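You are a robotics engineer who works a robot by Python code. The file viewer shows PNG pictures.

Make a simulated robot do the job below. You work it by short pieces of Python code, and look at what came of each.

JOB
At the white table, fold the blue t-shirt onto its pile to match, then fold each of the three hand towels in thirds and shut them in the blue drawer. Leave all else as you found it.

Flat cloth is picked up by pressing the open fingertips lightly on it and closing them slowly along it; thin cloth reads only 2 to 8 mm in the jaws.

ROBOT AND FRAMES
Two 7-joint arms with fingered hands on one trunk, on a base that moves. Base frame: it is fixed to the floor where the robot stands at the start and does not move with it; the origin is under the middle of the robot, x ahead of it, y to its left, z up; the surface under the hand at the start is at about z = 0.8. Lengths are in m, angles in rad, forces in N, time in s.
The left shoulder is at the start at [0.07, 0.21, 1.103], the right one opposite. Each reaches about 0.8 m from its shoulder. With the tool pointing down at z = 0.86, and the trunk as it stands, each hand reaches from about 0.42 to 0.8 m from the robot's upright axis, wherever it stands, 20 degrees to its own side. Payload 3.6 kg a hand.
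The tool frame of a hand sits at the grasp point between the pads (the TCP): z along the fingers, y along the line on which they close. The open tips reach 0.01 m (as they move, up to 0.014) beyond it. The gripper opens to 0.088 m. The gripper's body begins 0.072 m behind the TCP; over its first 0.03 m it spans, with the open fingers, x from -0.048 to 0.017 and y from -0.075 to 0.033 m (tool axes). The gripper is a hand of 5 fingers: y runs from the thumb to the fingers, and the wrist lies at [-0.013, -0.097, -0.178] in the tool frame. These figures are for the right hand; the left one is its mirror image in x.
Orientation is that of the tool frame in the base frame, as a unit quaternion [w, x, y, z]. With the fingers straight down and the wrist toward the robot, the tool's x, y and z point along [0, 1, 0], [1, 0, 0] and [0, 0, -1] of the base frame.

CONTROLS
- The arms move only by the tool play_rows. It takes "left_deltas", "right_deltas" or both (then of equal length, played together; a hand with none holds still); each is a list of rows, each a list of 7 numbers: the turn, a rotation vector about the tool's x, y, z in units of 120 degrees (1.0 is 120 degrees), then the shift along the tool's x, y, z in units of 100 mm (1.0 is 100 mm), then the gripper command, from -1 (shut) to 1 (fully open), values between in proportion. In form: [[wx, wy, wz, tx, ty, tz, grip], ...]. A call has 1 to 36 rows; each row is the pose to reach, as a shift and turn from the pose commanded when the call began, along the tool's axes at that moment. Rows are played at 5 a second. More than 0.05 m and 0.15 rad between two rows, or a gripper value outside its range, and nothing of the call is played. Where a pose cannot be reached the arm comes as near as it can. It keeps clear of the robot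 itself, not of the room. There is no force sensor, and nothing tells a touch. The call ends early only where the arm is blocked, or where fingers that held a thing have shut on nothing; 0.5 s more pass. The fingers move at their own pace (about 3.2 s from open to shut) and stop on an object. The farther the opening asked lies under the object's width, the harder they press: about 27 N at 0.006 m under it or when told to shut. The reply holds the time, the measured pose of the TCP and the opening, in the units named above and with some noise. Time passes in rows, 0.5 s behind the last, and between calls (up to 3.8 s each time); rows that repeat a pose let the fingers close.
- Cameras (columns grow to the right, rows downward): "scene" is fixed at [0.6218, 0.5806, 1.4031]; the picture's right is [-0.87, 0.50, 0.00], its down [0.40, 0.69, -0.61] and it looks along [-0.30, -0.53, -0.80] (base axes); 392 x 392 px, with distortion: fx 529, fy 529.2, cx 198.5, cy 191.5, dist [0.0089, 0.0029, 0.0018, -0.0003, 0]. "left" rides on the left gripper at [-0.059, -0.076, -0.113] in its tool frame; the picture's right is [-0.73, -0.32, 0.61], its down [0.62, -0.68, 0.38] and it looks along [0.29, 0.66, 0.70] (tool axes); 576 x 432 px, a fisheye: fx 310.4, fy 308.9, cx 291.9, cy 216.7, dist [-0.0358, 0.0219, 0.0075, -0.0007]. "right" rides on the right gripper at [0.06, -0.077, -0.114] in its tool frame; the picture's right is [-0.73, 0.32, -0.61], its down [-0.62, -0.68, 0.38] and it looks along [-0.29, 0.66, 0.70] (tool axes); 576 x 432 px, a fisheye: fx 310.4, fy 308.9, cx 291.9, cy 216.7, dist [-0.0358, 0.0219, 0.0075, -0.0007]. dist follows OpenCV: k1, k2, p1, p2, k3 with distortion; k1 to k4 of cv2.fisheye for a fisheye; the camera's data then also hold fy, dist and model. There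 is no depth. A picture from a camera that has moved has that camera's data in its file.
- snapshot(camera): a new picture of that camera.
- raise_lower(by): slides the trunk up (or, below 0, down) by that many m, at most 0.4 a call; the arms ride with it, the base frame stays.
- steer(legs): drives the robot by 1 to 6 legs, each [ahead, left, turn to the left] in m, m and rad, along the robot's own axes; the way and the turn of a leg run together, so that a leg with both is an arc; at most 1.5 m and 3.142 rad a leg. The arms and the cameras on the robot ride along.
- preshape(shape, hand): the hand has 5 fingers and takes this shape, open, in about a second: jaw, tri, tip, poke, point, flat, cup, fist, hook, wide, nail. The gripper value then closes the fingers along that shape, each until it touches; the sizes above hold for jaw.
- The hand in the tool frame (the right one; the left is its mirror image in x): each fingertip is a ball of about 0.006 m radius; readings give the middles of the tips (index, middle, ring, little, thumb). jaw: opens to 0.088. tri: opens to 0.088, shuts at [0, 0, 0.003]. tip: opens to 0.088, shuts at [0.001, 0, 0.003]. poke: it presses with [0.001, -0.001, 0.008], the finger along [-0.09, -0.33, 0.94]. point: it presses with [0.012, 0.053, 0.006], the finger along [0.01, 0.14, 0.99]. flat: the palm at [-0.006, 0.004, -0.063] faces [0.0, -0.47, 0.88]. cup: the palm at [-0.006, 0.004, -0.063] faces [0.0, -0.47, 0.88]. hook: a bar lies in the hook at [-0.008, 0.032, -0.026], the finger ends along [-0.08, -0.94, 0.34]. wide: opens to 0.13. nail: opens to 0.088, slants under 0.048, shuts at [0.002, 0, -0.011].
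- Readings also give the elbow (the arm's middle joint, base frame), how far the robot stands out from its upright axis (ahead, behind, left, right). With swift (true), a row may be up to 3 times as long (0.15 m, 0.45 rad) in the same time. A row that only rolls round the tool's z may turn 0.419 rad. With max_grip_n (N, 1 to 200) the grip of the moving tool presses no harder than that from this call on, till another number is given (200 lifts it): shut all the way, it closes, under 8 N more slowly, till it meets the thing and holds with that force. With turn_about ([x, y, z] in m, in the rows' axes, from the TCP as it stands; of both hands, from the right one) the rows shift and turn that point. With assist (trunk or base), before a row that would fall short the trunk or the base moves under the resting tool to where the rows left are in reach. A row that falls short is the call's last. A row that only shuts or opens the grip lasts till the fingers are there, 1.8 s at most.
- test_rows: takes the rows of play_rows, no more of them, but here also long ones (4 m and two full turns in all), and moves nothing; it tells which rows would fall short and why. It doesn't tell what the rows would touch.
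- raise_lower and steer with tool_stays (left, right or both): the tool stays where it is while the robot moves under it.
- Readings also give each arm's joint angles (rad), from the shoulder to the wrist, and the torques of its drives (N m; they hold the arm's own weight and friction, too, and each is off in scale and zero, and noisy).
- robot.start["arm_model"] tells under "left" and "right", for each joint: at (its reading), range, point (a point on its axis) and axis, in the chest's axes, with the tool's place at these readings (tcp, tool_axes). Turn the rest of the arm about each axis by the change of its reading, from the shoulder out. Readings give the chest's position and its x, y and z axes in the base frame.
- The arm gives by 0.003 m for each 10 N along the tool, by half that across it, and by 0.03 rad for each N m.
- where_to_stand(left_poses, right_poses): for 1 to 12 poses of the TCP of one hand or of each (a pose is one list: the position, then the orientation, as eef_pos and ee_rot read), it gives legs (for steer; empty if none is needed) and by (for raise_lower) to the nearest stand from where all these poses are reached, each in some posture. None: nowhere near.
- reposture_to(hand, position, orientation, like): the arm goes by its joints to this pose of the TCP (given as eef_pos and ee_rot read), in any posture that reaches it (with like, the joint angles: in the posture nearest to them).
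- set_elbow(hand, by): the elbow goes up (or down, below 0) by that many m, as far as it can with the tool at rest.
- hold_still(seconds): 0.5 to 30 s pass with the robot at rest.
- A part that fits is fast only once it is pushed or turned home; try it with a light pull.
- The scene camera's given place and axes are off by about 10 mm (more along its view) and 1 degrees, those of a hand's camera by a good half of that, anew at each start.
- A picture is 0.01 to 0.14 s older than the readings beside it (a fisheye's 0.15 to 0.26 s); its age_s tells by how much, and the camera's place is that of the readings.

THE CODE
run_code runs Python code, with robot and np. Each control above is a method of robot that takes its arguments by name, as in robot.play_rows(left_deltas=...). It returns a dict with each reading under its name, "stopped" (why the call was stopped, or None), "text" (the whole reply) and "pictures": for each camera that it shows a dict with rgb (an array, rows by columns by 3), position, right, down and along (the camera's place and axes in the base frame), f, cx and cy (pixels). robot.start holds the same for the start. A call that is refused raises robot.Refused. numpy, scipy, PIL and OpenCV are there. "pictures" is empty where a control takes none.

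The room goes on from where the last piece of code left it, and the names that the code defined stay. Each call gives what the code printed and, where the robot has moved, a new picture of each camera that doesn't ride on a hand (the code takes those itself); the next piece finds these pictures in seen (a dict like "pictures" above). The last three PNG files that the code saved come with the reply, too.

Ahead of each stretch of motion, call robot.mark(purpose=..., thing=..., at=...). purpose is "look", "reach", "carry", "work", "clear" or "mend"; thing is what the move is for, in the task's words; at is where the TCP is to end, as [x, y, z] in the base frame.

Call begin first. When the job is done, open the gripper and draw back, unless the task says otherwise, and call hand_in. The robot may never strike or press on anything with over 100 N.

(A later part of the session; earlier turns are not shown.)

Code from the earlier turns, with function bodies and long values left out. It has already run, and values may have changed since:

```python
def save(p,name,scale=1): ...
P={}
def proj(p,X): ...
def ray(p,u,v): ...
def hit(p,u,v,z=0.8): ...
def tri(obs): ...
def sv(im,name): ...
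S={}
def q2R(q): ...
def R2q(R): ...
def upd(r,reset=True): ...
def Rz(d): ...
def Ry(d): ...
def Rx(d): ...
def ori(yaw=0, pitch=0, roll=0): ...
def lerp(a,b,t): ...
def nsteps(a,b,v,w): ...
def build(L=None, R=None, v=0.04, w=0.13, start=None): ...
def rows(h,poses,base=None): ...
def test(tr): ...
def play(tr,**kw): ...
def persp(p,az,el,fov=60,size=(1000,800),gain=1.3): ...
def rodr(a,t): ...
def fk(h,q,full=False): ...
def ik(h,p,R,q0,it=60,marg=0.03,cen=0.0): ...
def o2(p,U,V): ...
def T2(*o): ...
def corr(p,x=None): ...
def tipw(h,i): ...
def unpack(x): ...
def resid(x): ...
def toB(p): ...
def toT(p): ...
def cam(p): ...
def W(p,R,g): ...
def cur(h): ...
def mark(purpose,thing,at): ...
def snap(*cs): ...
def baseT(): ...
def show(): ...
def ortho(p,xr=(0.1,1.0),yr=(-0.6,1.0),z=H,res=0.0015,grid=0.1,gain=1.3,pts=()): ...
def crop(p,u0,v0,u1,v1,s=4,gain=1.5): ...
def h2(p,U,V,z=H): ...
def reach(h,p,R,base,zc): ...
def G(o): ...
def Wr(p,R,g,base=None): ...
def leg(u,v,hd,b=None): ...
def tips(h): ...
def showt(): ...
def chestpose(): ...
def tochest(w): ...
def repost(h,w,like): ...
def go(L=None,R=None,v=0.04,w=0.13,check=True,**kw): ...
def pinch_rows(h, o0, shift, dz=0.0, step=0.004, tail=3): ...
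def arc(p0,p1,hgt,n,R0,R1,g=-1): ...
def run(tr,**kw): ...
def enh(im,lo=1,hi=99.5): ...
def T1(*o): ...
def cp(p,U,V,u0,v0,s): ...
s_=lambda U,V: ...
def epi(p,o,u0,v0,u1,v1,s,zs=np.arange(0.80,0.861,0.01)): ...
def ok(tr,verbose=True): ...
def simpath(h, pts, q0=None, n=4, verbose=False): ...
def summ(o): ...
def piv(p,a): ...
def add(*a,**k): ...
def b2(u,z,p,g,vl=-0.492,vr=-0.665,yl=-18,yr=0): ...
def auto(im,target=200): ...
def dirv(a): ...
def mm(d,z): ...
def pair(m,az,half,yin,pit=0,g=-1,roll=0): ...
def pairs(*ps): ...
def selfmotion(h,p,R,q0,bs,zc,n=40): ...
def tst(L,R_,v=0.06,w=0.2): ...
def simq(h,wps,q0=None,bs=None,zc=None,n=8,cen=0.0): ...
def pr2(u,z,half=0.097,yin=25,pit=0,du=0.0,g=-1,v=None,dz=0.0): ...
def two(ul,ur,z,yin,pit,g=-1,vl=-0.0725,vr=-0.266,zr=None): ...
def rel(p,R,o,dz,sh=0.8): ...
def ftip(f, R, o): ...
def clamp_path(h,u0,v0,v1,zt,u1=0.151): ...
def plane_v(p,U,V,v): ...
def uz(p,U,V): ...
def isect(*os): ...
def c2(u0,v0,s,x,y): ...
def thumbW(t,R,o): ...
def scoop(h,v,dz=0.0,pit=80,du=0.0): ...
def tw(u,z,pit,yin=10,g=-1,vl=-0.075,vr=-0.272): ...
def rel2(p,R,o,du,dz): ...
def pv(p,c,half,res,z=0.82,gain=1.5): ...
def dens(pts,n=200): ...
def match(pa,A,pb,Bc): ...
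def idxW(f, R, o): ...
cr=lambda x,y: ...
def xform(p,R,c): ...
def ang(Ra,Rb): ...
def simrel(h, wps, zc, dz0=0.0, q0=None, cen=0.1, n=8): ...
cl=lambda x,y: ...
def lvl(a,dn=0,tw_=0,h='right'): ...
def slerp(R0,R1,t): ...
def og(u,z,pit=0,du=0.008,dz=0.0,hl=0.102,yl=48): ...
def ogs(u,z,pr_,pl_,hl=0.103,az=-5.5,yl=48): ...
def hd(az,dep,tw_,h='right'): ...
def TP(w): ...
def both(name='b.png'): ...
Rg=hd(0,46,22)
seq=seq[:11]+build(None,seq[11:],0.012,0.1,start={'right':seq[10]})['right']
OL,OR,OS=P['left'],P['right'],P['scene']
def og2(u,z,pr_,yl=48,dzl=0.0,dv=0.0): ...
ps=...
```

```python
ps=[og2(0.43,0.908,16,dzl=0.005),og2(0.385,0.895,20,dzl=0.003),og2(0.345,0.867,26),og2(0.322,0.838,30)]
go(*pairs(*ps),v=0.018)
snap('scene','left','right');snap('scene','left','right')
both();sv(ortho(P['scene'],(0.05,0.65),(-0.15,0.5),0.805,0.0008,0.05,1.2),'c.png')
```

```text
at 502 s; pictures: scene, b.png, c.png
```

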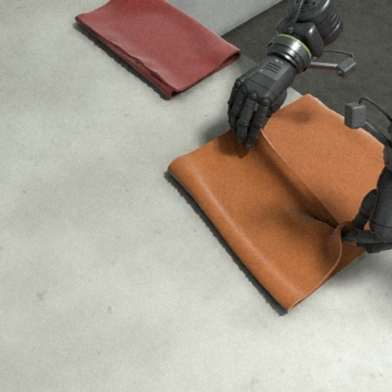

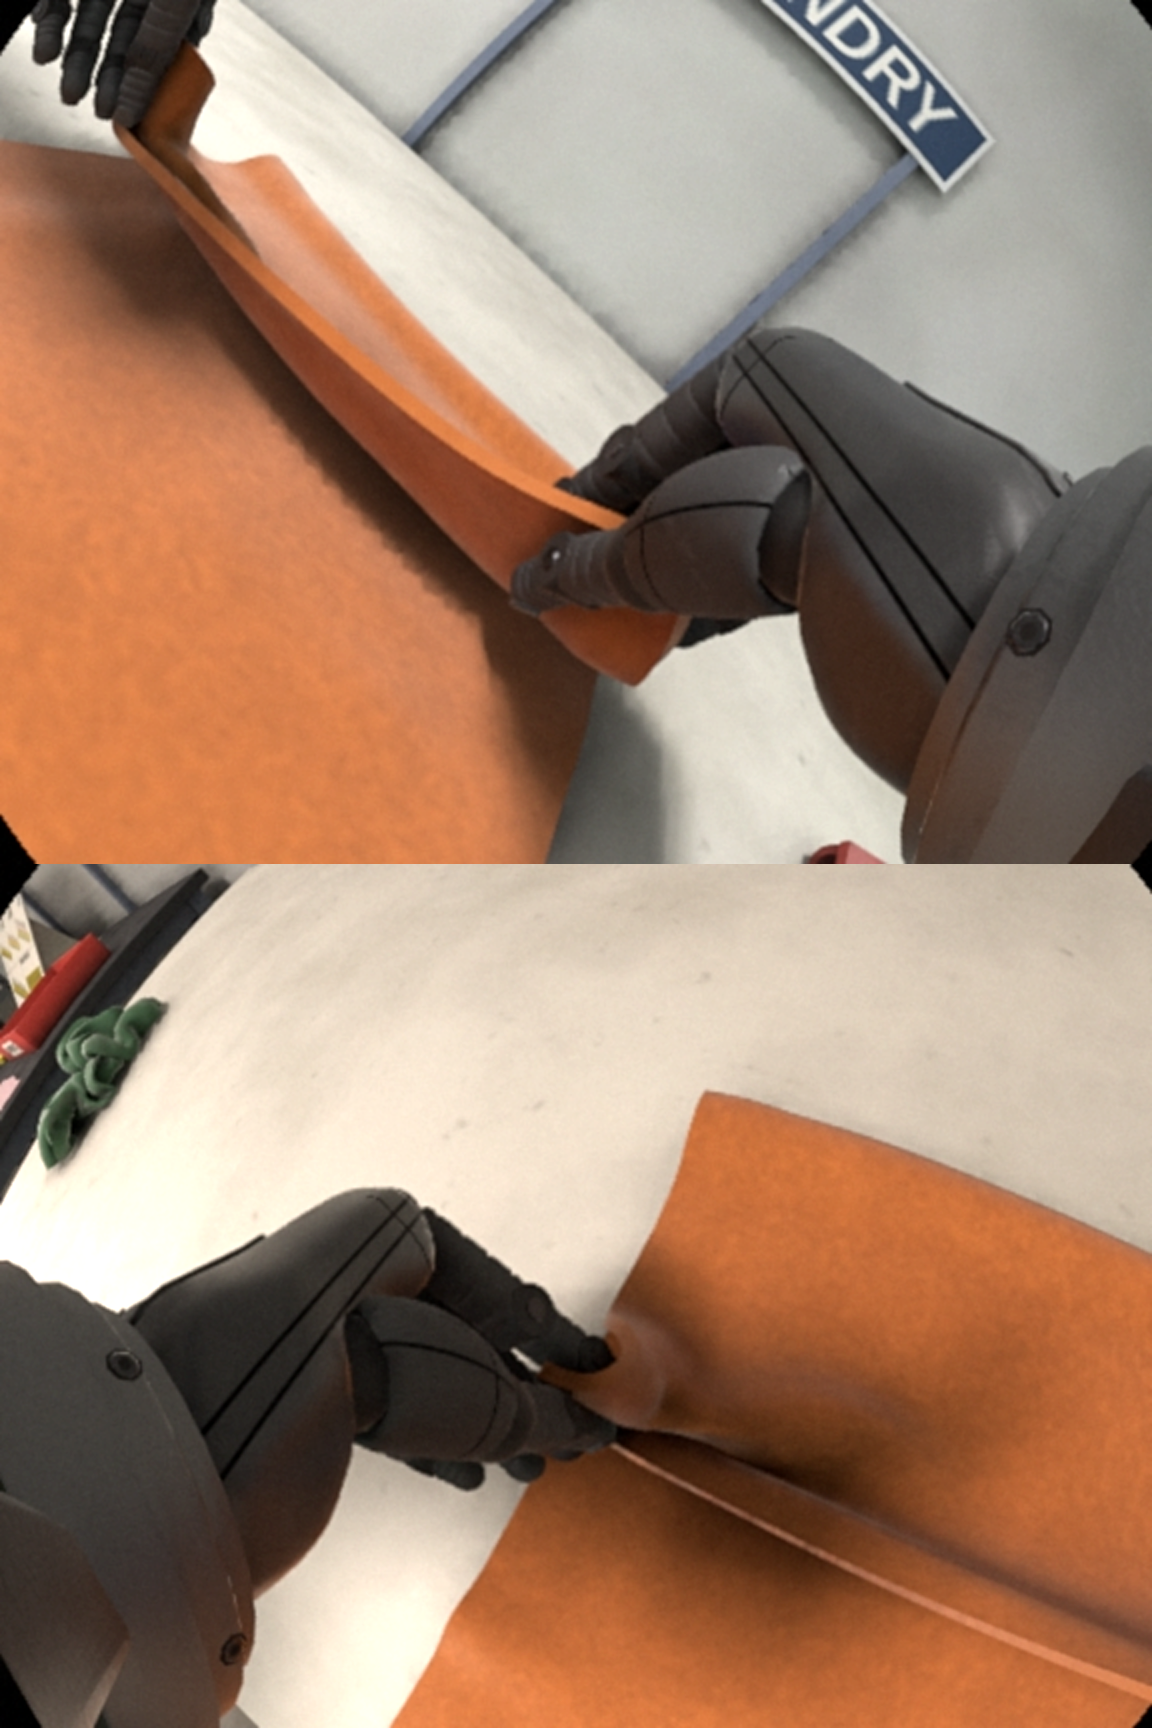

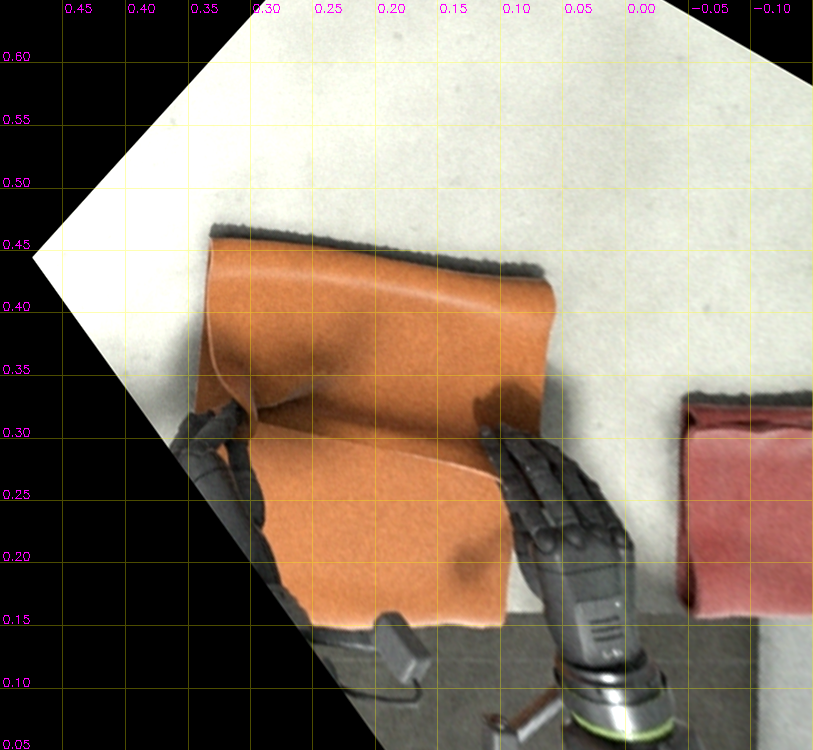

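```python
pl,RL,_=cur('left')
mark('clear','orange hand towel',pl+[-0.02,0.04,0.01])
L=[rel(pl,RL,0.012,0,1),rel(pl+[0,0.003,0],RL,0.02,0,1),rel(pl+[-0.002,0.008,0],RL,0.028,0,1),rel(pl+[-0.004,0.014,0],RL,0.035,0,1),rel(pl+[-0.006,0.021,0],RL,0.042,0.001,1),rel(pl+[-0.008,0.028,0],RL,0.048,0.002,1),rel(pl+[-0.01,0.035,0],RL,0.054,0.004,1),rel(pl+[-0.012,0.042,0],RL,0.06,0.006,1)]
run({'left':L})
snap('scene','left','right');snap('scene','left','right')
both();sv(ortho(P['scene'],(0.05,0.65),(-0.15,0.5),0.805,0.0008,0.05,1.2),'c.png')
```

```text
at 505 s; pictures: scene, b.png, c.png
```

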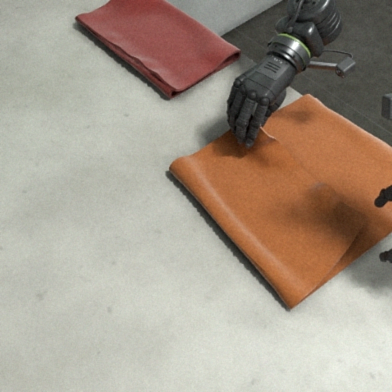

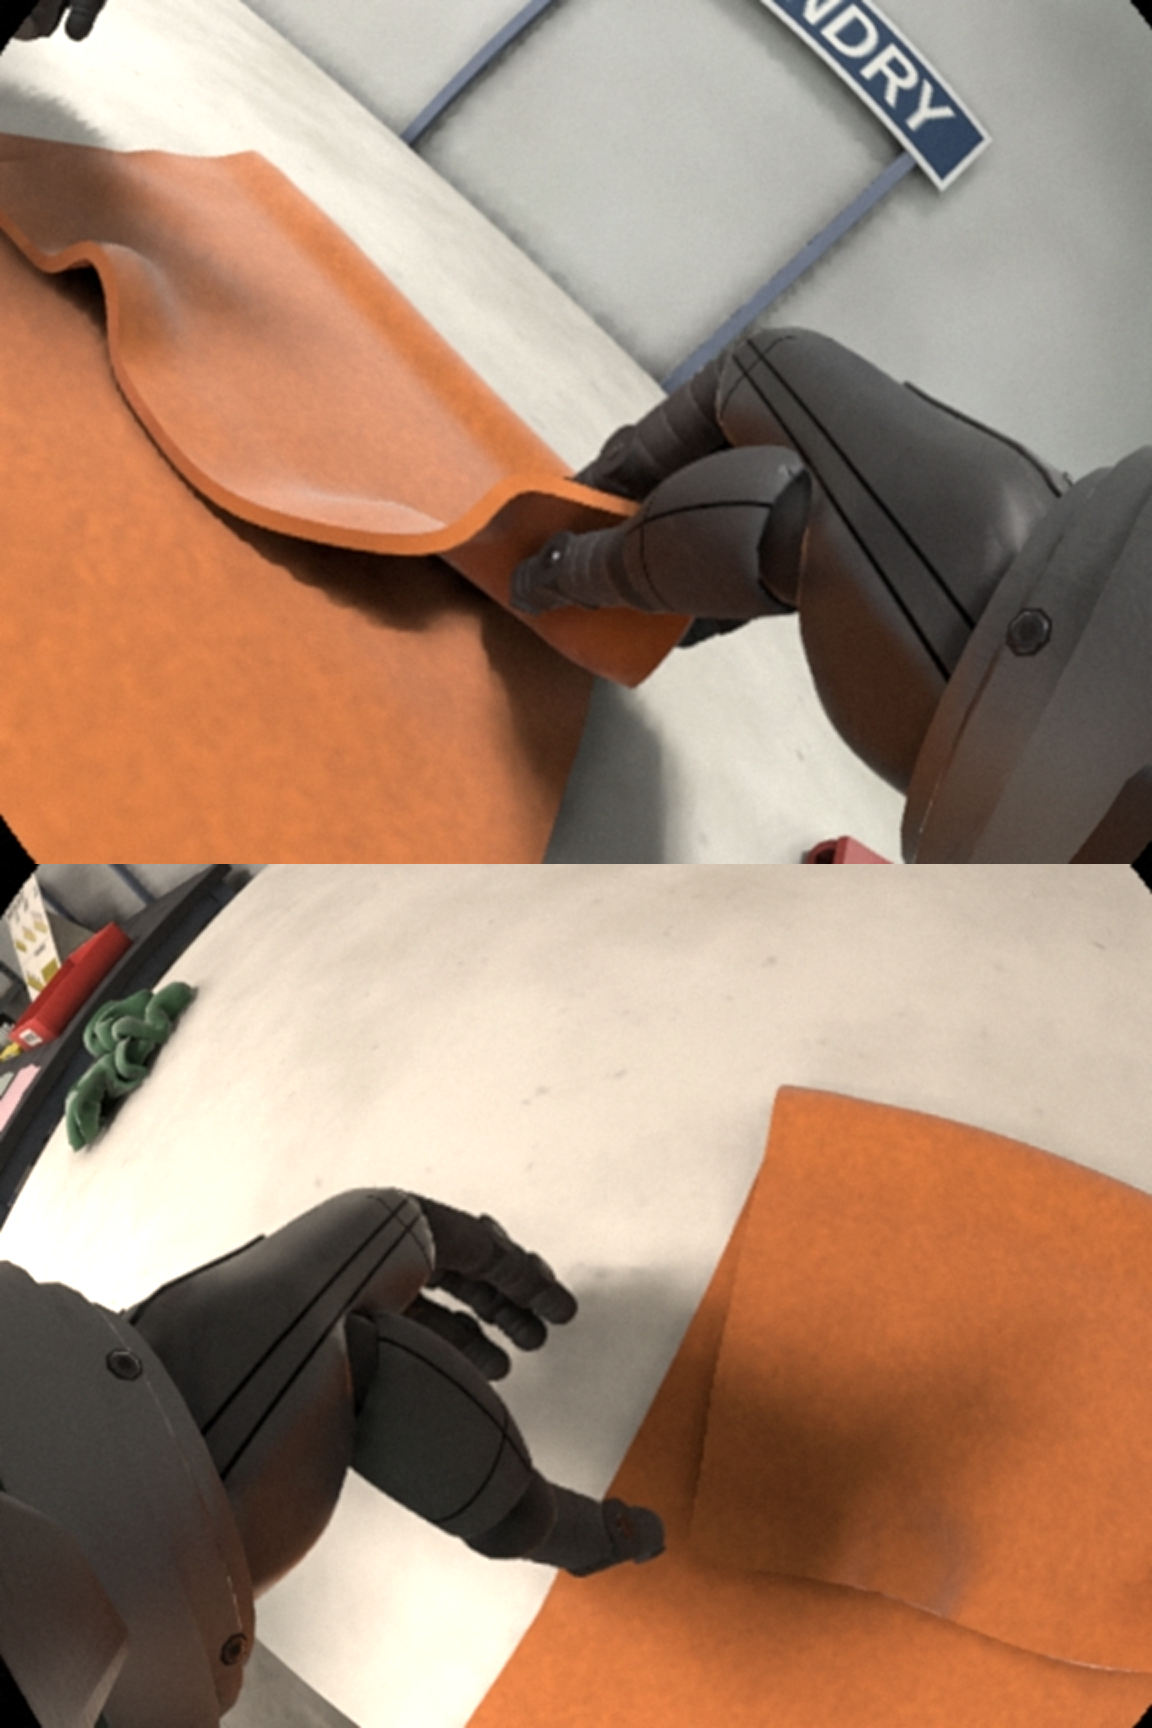

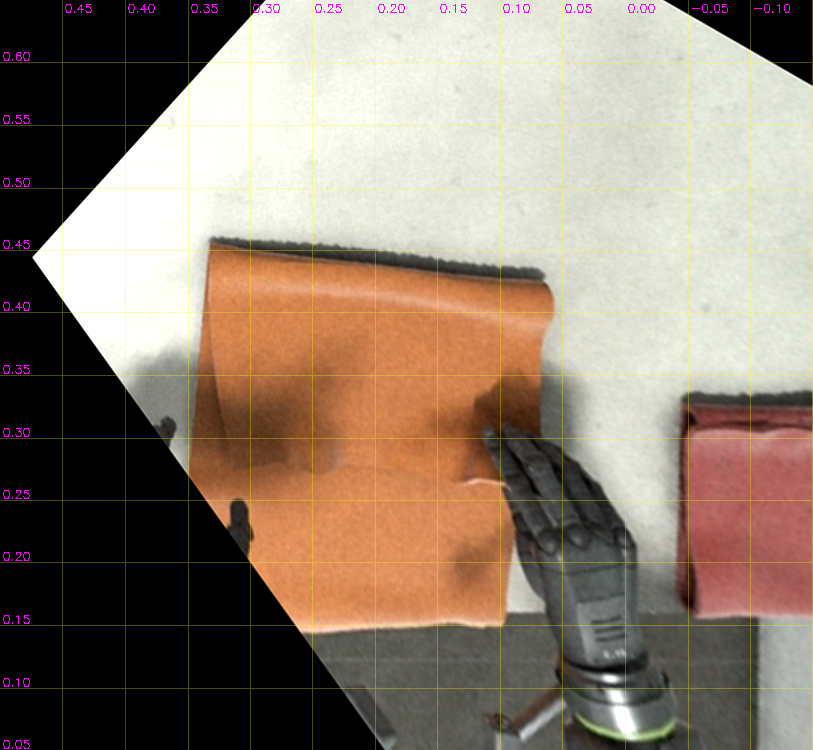

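```python
OL,OR,OS=P['left'],P['right'],P['scene']
E_=match(OR,[(10,228),(50,268),(70,262),(92,258),(105,285),(110,340),(130,400),(200,490),(300,535),(420,552)],OL,[(690,700),(760,708),(830,716),(880,726),(950,752),(1020,783),(1090,804),(1150,808)])
print(h2(OL,690,700,0.808),h2(OL,785,222,0.812),h2(OL,600,625,0.803))
sv(np.hstack([crop(OR,0,70,120,230,6,1.6),crop(OL,320,290,560,410,4,1.8)[:, :,:].repeat(2,0)]),'a.png')
sv(crop(OS,240,110,392,262,6,1.2),'c.png');print(cur('left')[0],tips('left').round(3))
```

```text
[0.28  0.285 0.807] 0.0
[0.283 0.266 0.808] 0.0
[0.284 0.26  0.814] 0.0
[0.284 0.253 0.821] 0.0
[0.283 0.244 0.82 ] 0.0001
[0.283 0.234 0.811] 0.0
[0.28  0.219 0.806] 0.0
[0.278 0.191 0.807] 0.0002
[0.28  0.167 0.817] 0.0001
[0.284 0.155 0.825] 0.0113
[0.27349183 0.31344741 0.808     ] [0.44830199 0.33463725 0.812     ] [0.28514402 0.35105368 0.803     ]
[0.30302328 0.34791895 0.84971757] [[0.33  0.37  0.841]
 [0.32  0.38  0.836]
 [0.309 0.389 0.837]
 [0.299 0.399 0.843]
 [0.279 0.32  0.855]]
at 505 s; pictures: a.png, c.png
```

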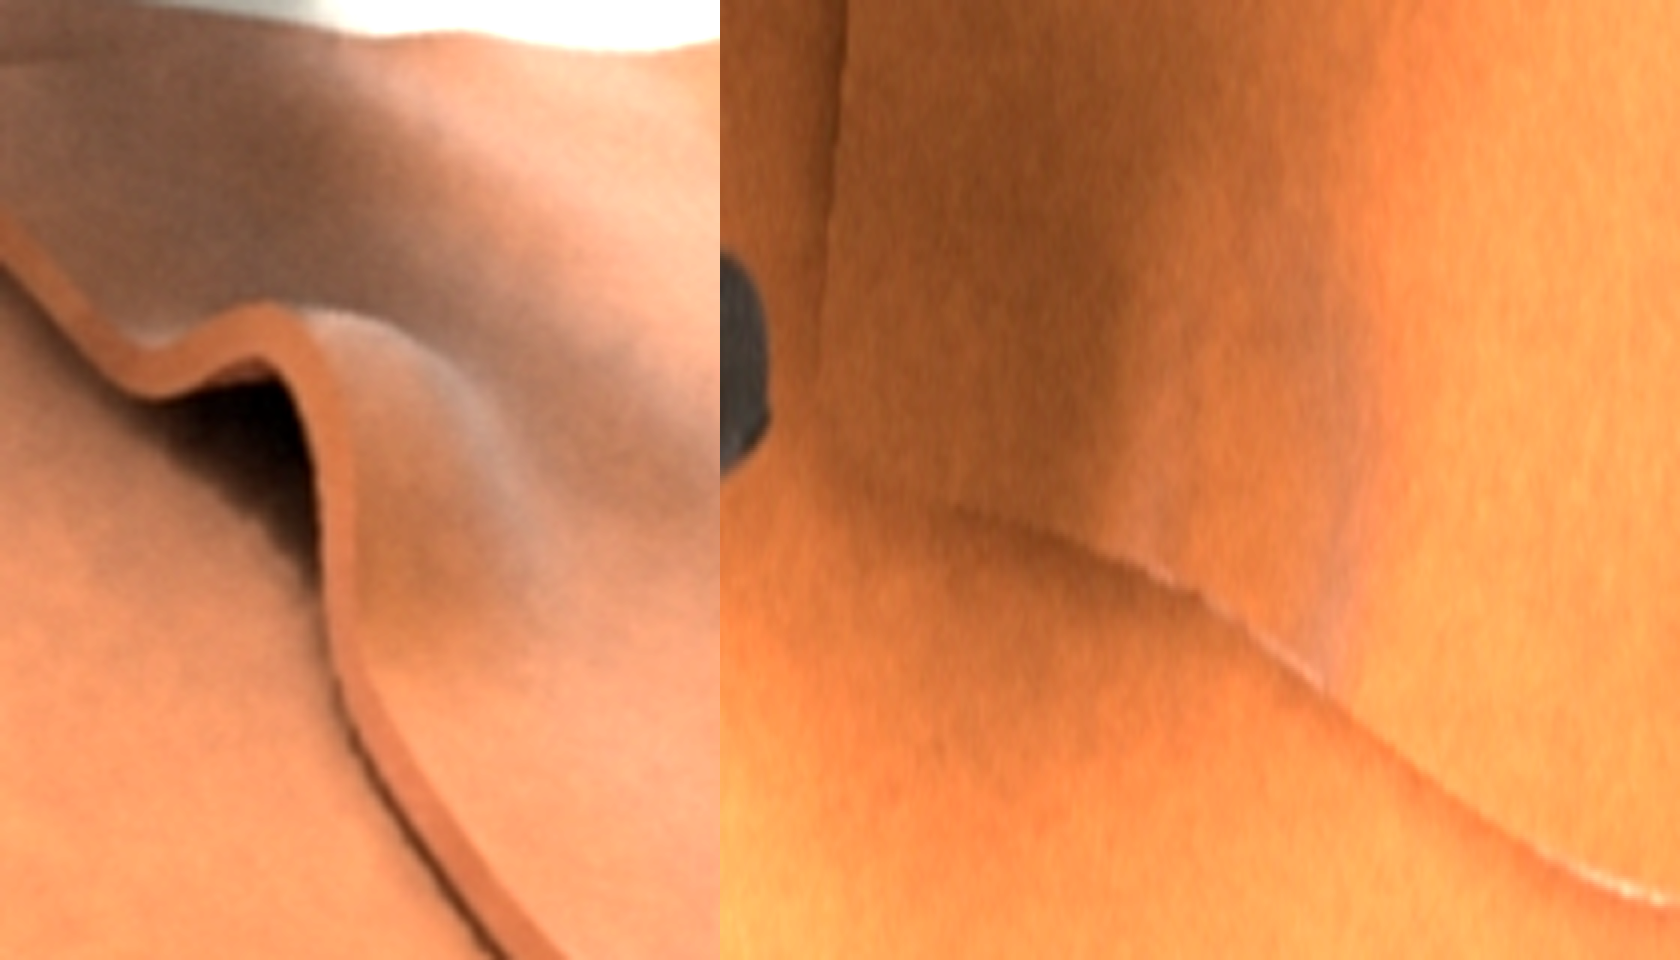

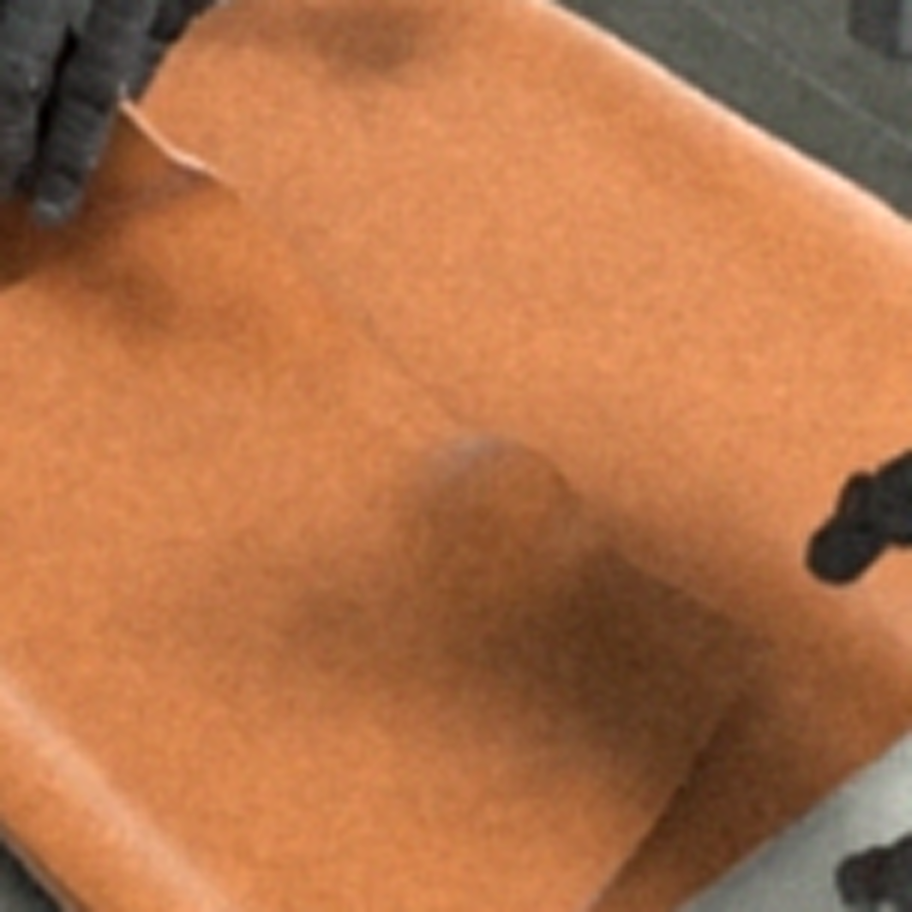

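```python
RL1=hd(-12,46,18,'left');print(RL1.round(2))
mark('mend','orange hand towel: left corner of the flap',[0.30,0.26,0.83])
L=[W([0.29,0.335,0.87],ori(25,8,-8),G(0.05)),thumbW([0.255,0.275,0.838],hd(-8,55,10,'left'),0.045),thumbW([0.262,0.251,0.816],RL1,0.04)]
go(L,None,v=0.025,w=0.14)
snap('scene','left','right');snap('scene','left','right')
both();sv(crop(P['scene'],172,80,392,320,5,1.2),'c.png');print(tips('left').round(3))
```

```text
[[-0.02  0.73  0.68]
 [ 0.98  0.16 -0.14]
 [-0.21  0.66 -0.72]]
left hand would fall short: row 8, 9, 10, 11 (row 8: joint 3, 6 at its end (1 is at the shoulder); short by 0.011 m and 0.105 rad; another posture of the arm reaches the last pose; with assist the robot looks for a place from which the rows are in reach)
left fingertips at the last pose, as now bent (base frame): [[0.248, 0.314, 0.858], [0.247, 0.328, 0.855], [0.24, 0.341, 0.854], [0.23, 0.353, 0.859], [0.197, 0.296, 0.81]]
Traceback (most recent call last):
  File "code224", line 4, in <module>
    go(L,None,v=0.025,w=0.14)
    ~~^^^^^^^^^^^^^^^^^^^^^^^
  File "code25", line 12, in go
    print(r['text']); raise RuntimeError('not reachable, nothing moved')
                      ^^^^^^^^^^^^^^^^^^^^^^^^^^^^^^^^^^^^^^^^^^^^^^^^^^
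RuntimeError: not reachable, nothing moved
at 505 s; pictures: scene
```

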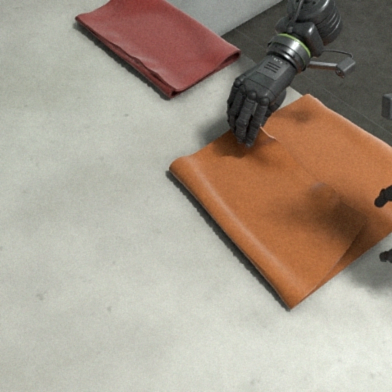

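```python
print(np.round(S['left_joint angles'],2),toT(S['left_elbow']).round(2))
for L in[[W([0.29,0.34,0.875],ori(15,-8,-5),G(0.05)),W([0.27,0.32,0.875],ori(-25,5,0),G(0.05)),thumbW([0.25,0.285,0.84],hd(-25,58,5,'left'),0.045),thumbW([0.262,0.251,0.816],hd(-15,46,10,'left'),0.04)],
         [W([0.29,0.34,0.875],ori(15,-8,-5),G(0.05)),W([0.25,0.32,0.875],ori(-35,10,0),G(0.05)),thumbW([0.25,0.285,0.84],hd(-35,52,0,'left'),0.045),thumbW([0.262,0.251,0.816],hd(-20,46,10,'left'),0.04)]]:
    print(simq('left',L,zc=1.214,cen=0.05));print(tst(L,None,0.025,0.14))
```

```text
[ 1.5   0.39 -2.07  1.72  0.89 -1.22  2.56] [0.14 0.59 1.18]
[(array([ 1.5 ,  0.47, -1.97,  1.78,  0.85, -1.18,  1.89]), np.float64(0.0)), (array([ 1.36,  0.62, -1.89,  1.95,  0.46, -0.93,  1.36]), np.float64(0.0)), (array([ 0.8 ,  0.58, -1.58,  1.91, -0.42, -1.  ,  1.59]), np.float64(0.0)), (array([ 0.41,  0.33, -1.27,  1.67, -0.93, -1.05,  1.69]), np.float64(0.0))]
(18, 'every row is in reach')
[(array([ 1.5 ,  0.47, -1.97,  1.78,  0.85, -1.18,  1.89]), np.float64(0.0)), (array([ 1.31,  0.71, -1.89,  2.02,  0.32, -0.79,  1.29]), np.float64(0.0)), (array([ 0.69,  0.66, -1.45,  1.88, -0.61, -0.64,  1.54]), np.float64(0.0)), (array([ 0.37,  0.35, -1.19,  1.69, -0.94, -0.9 ,  1.65]), np.float64(0.0))]
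(20, 'every row is in reach')
at 505 s; pictures: scene
```

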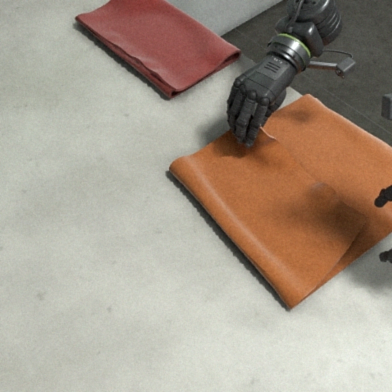

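```python
RL1=hd(-15,46,10,'left')
L=[W([0.29,0.34,0.875],ori(15,-8,-5),G(0.05)),W([0.27,0.32,0.875],ori(-25,5,0),G(0.05)),thumbW([0.25,0.285,0.84],hd(-25,58,5,'left'),0.045),thumbW([0.262,0.252,0.818],RL1,0.04)]
go(L,None,v=0.025,w=0.14,check=False)
snap('scene','left','right');snap('scene','left','right')
both();sv(crop(P['scene'],172,80,392,320,5,1.2),'c.png');print(tips('left').round(3));show()
```

```text
[[0.299 0.246 0.854]
 [0.301 0.259 0.851]
 [0.301 0.274 0.853]
 [0.297 0.287 0.861]
 [0.262 0.252 0.817]]
t 508.8 stopped None baseT [-0.222  0.281 -0.341] chest z 1.2146
left [0.2787 0.2521 0.8376] cmd [0.2789 0.2521 0.8379] angerr 0.003 open 0.0403 q [0.895, 0.323, -1.878, 1.688, -0.635, -1.407, 2.035] elbow [0.08 0.56 1.02]
right [0.3131 0.1186 0.8381] cmd [0.3131 0.1189 0.838 ] angerr 0.001 open 0.0 q [0.298, 0.771, -0.88, 1.887, -0.346, -0.709, 1.23] elbow [-0.06 -0.12  1.  ]
at 509 s; pictures: scene, b.png, c.png
```

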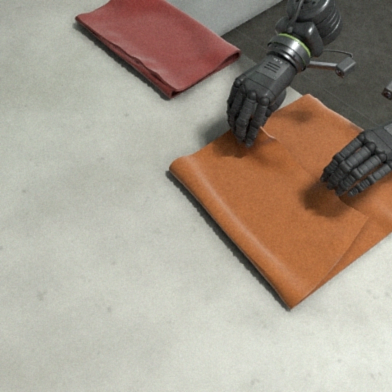

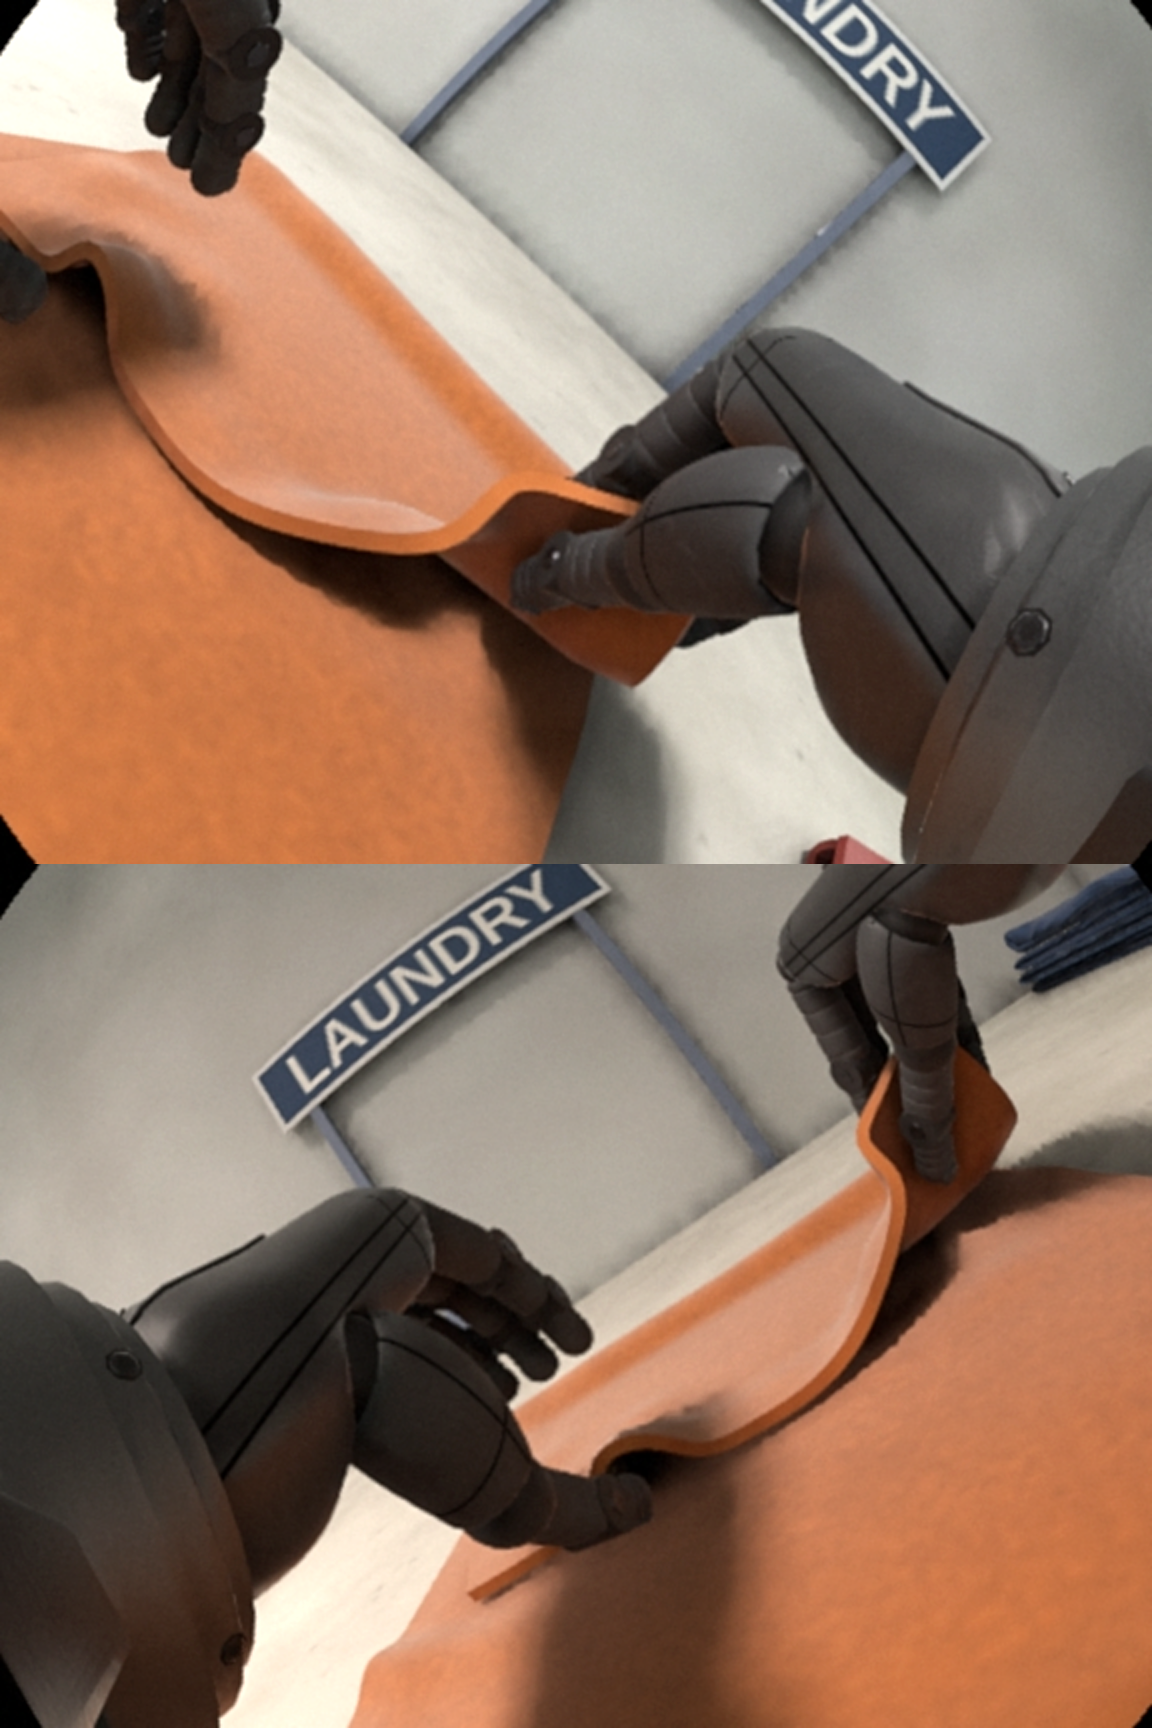

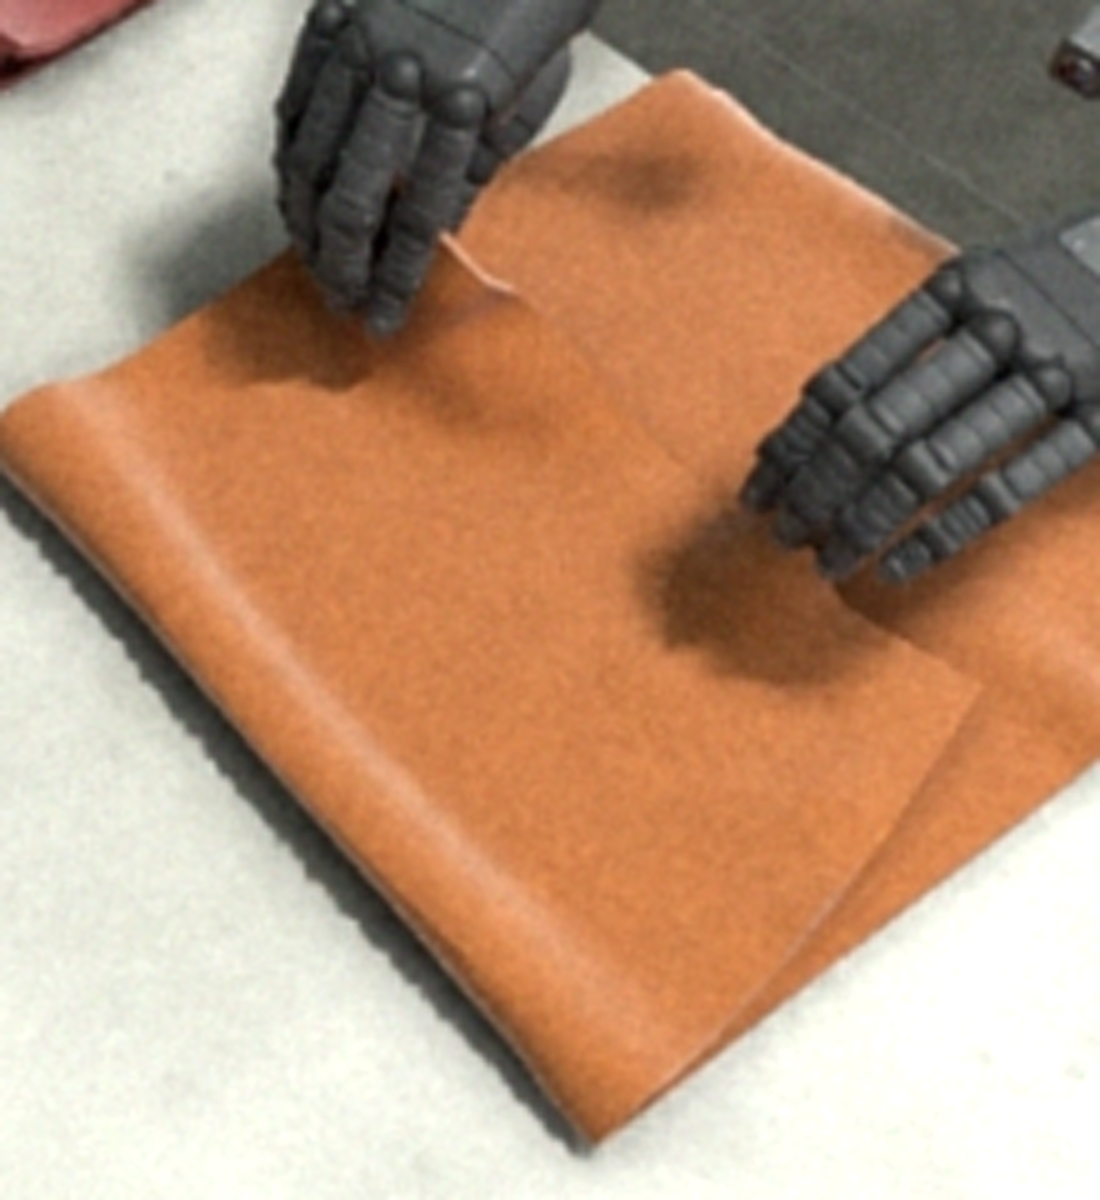

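```python
RL2=hd(-15,46,8,'left')
L=[thumbW([0.272,0.249,0.8122],RL1,0.04),thumbW([0.297,0.249,0.8122],RL1,0.04),thumbW([0.305,0.262,0.816],RL2,0.042),thumbW([0.305,0.283,0.819],RL2,0.045)]
go(L,None,v=0.008)
snap('scene','left','right');snap('scene','left','right')
both();sv(crop(P['scene'],172,80,392,320,5,1.2),'c.png');print(tips('left').round(3));show()
```

```text
[[0.344 0.276 0.858]
 [0.347 0.288 0.857]
 [0.347 0.303 0.858]
 [0.344 0.318 0.866]
 [0.303 0.283 0.82 ]]
t 511.7 stopped None baseT [-0.222  0.281 -0.341] chest z 1.214
left [0.323  0.282  0.8412] cmd [0.3236 0.2821 0.8408] angerr 0.004 open 0.0435 q [0.81, 0.422, -1.663, 1.637, -0.707, -1.168, 1.939] elbow [0.06 0.59 1.01]
right [0.313  0.1187 0.838 ] cmd [0.3131 0.1189 0.838 ] angerr 0.001 open 0.0 q [0.3, 0.773, -0.88, 1.888, -0.344, -0.709, 1.229] elbow [-0.06 -0.12  1.  ]
at 512 s; pictures: scene, b.png, c.png
```

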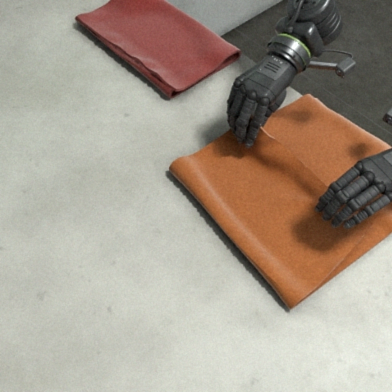

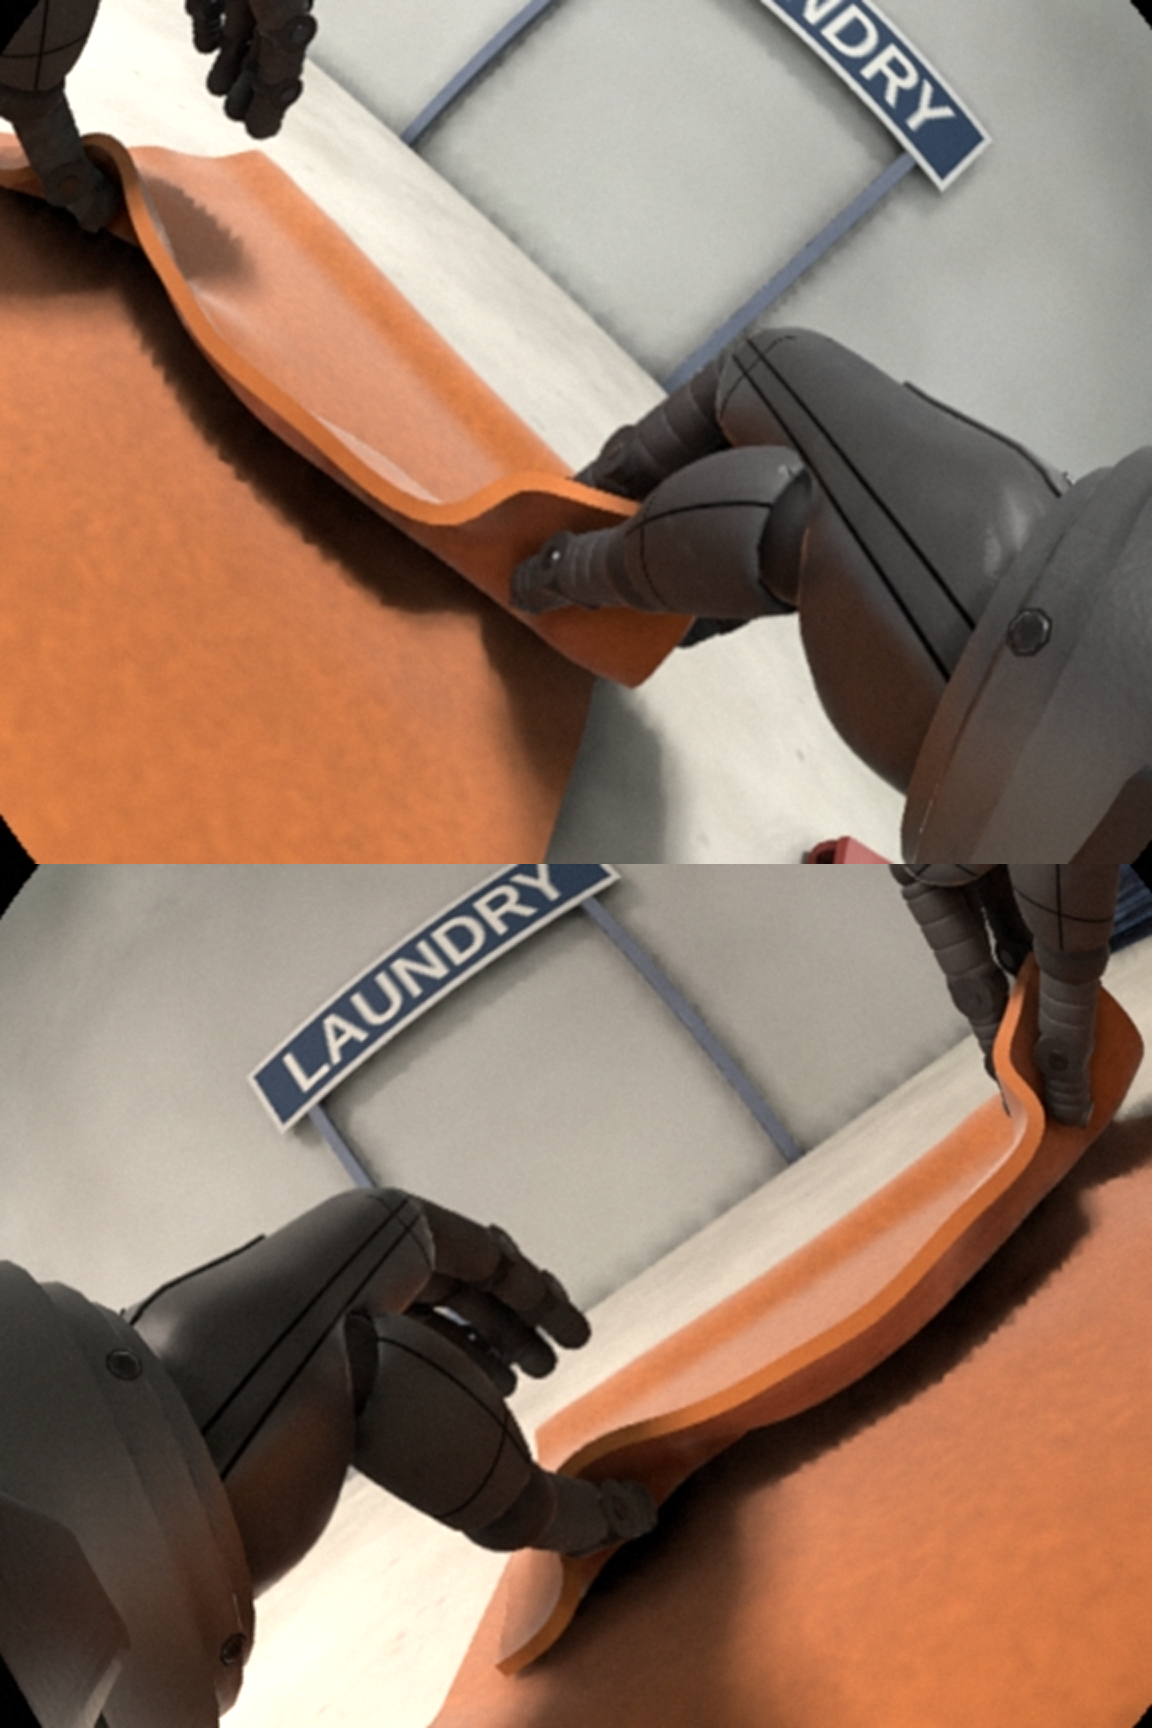

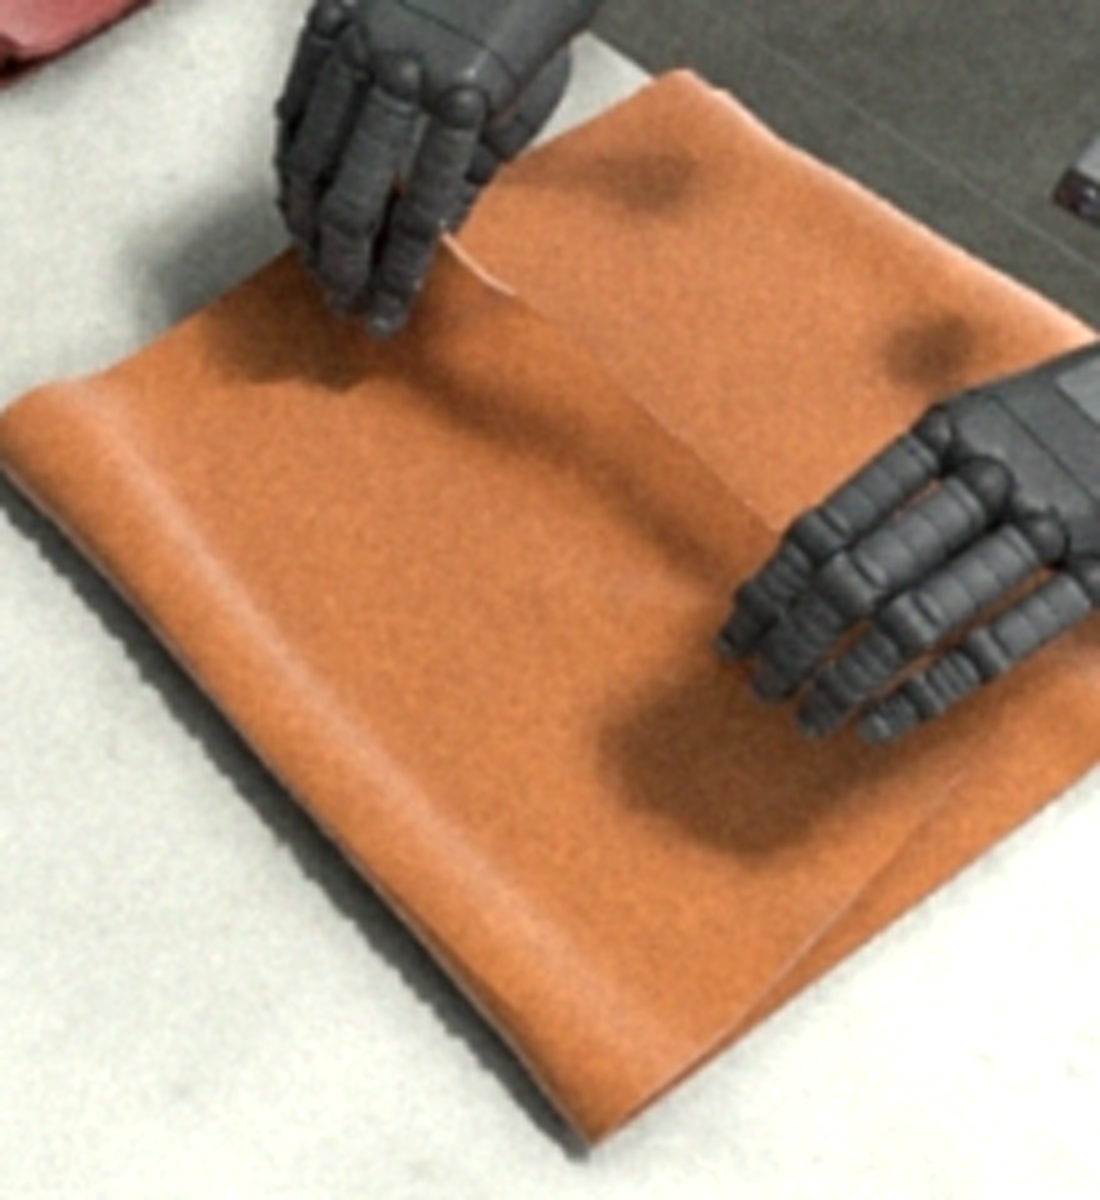

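```python
seq=[thumbW([0.307,0.289,0.819],RL2,0.043),thumbW([0.309,0.295,0.819],RL2,0.04)]+[thumbW([0.31,0.296,0.819+0.003*min(1,i/5)],RL2,o) for i,o in enumerate([0.035,0.03,0.025,0.02,0.015,0.01,0,0,0])]
seq+=build([thumbW([0.315,0.30,0.84],hd(-14,52,4,'left'),0)],None,0.01,0.1,start={'left':seq[-1]})['left']
run({'left':seq},max_grip_n=15)
snap('scene','left','right');snap('scene','left','right')
both();sv(crop(P['scene'],172,80,392,320,5,1.2),'c.png');print(tips('left').round(3));show()
```

```text
[[0.322 0.295 0.845]
 [0.324 0.307 0.842]
 [0.322 0.322 0.844]
 [0.32  0.336 0.853]
 [0.315 0.301 0.839]]
t 514.9 stopped None baseT [-0.222  0.281 -0.341] chest z 1.2147
left [0.3188 0.2994 0.8466] cmd [0.3187 0.2996 0.8467] angerr 0.003 open 0.0 q [0.86, 0.497, -1.669, 1.737, -0.559, -1.133, 1.817] elbow [0.06 0.62 1.03]
right [0.313  0.1189 0.838 ] cmd [0.3131 0.1189 0.838 ] angerr 0.001 open 0.0 q [0.298, 0.771, -0.88, 1.887, -0.347, -0.709, 1.23] elbow [-0.06 -0.12  1.  ]
at 515 s; pictures: scene, b.png, c.png
```

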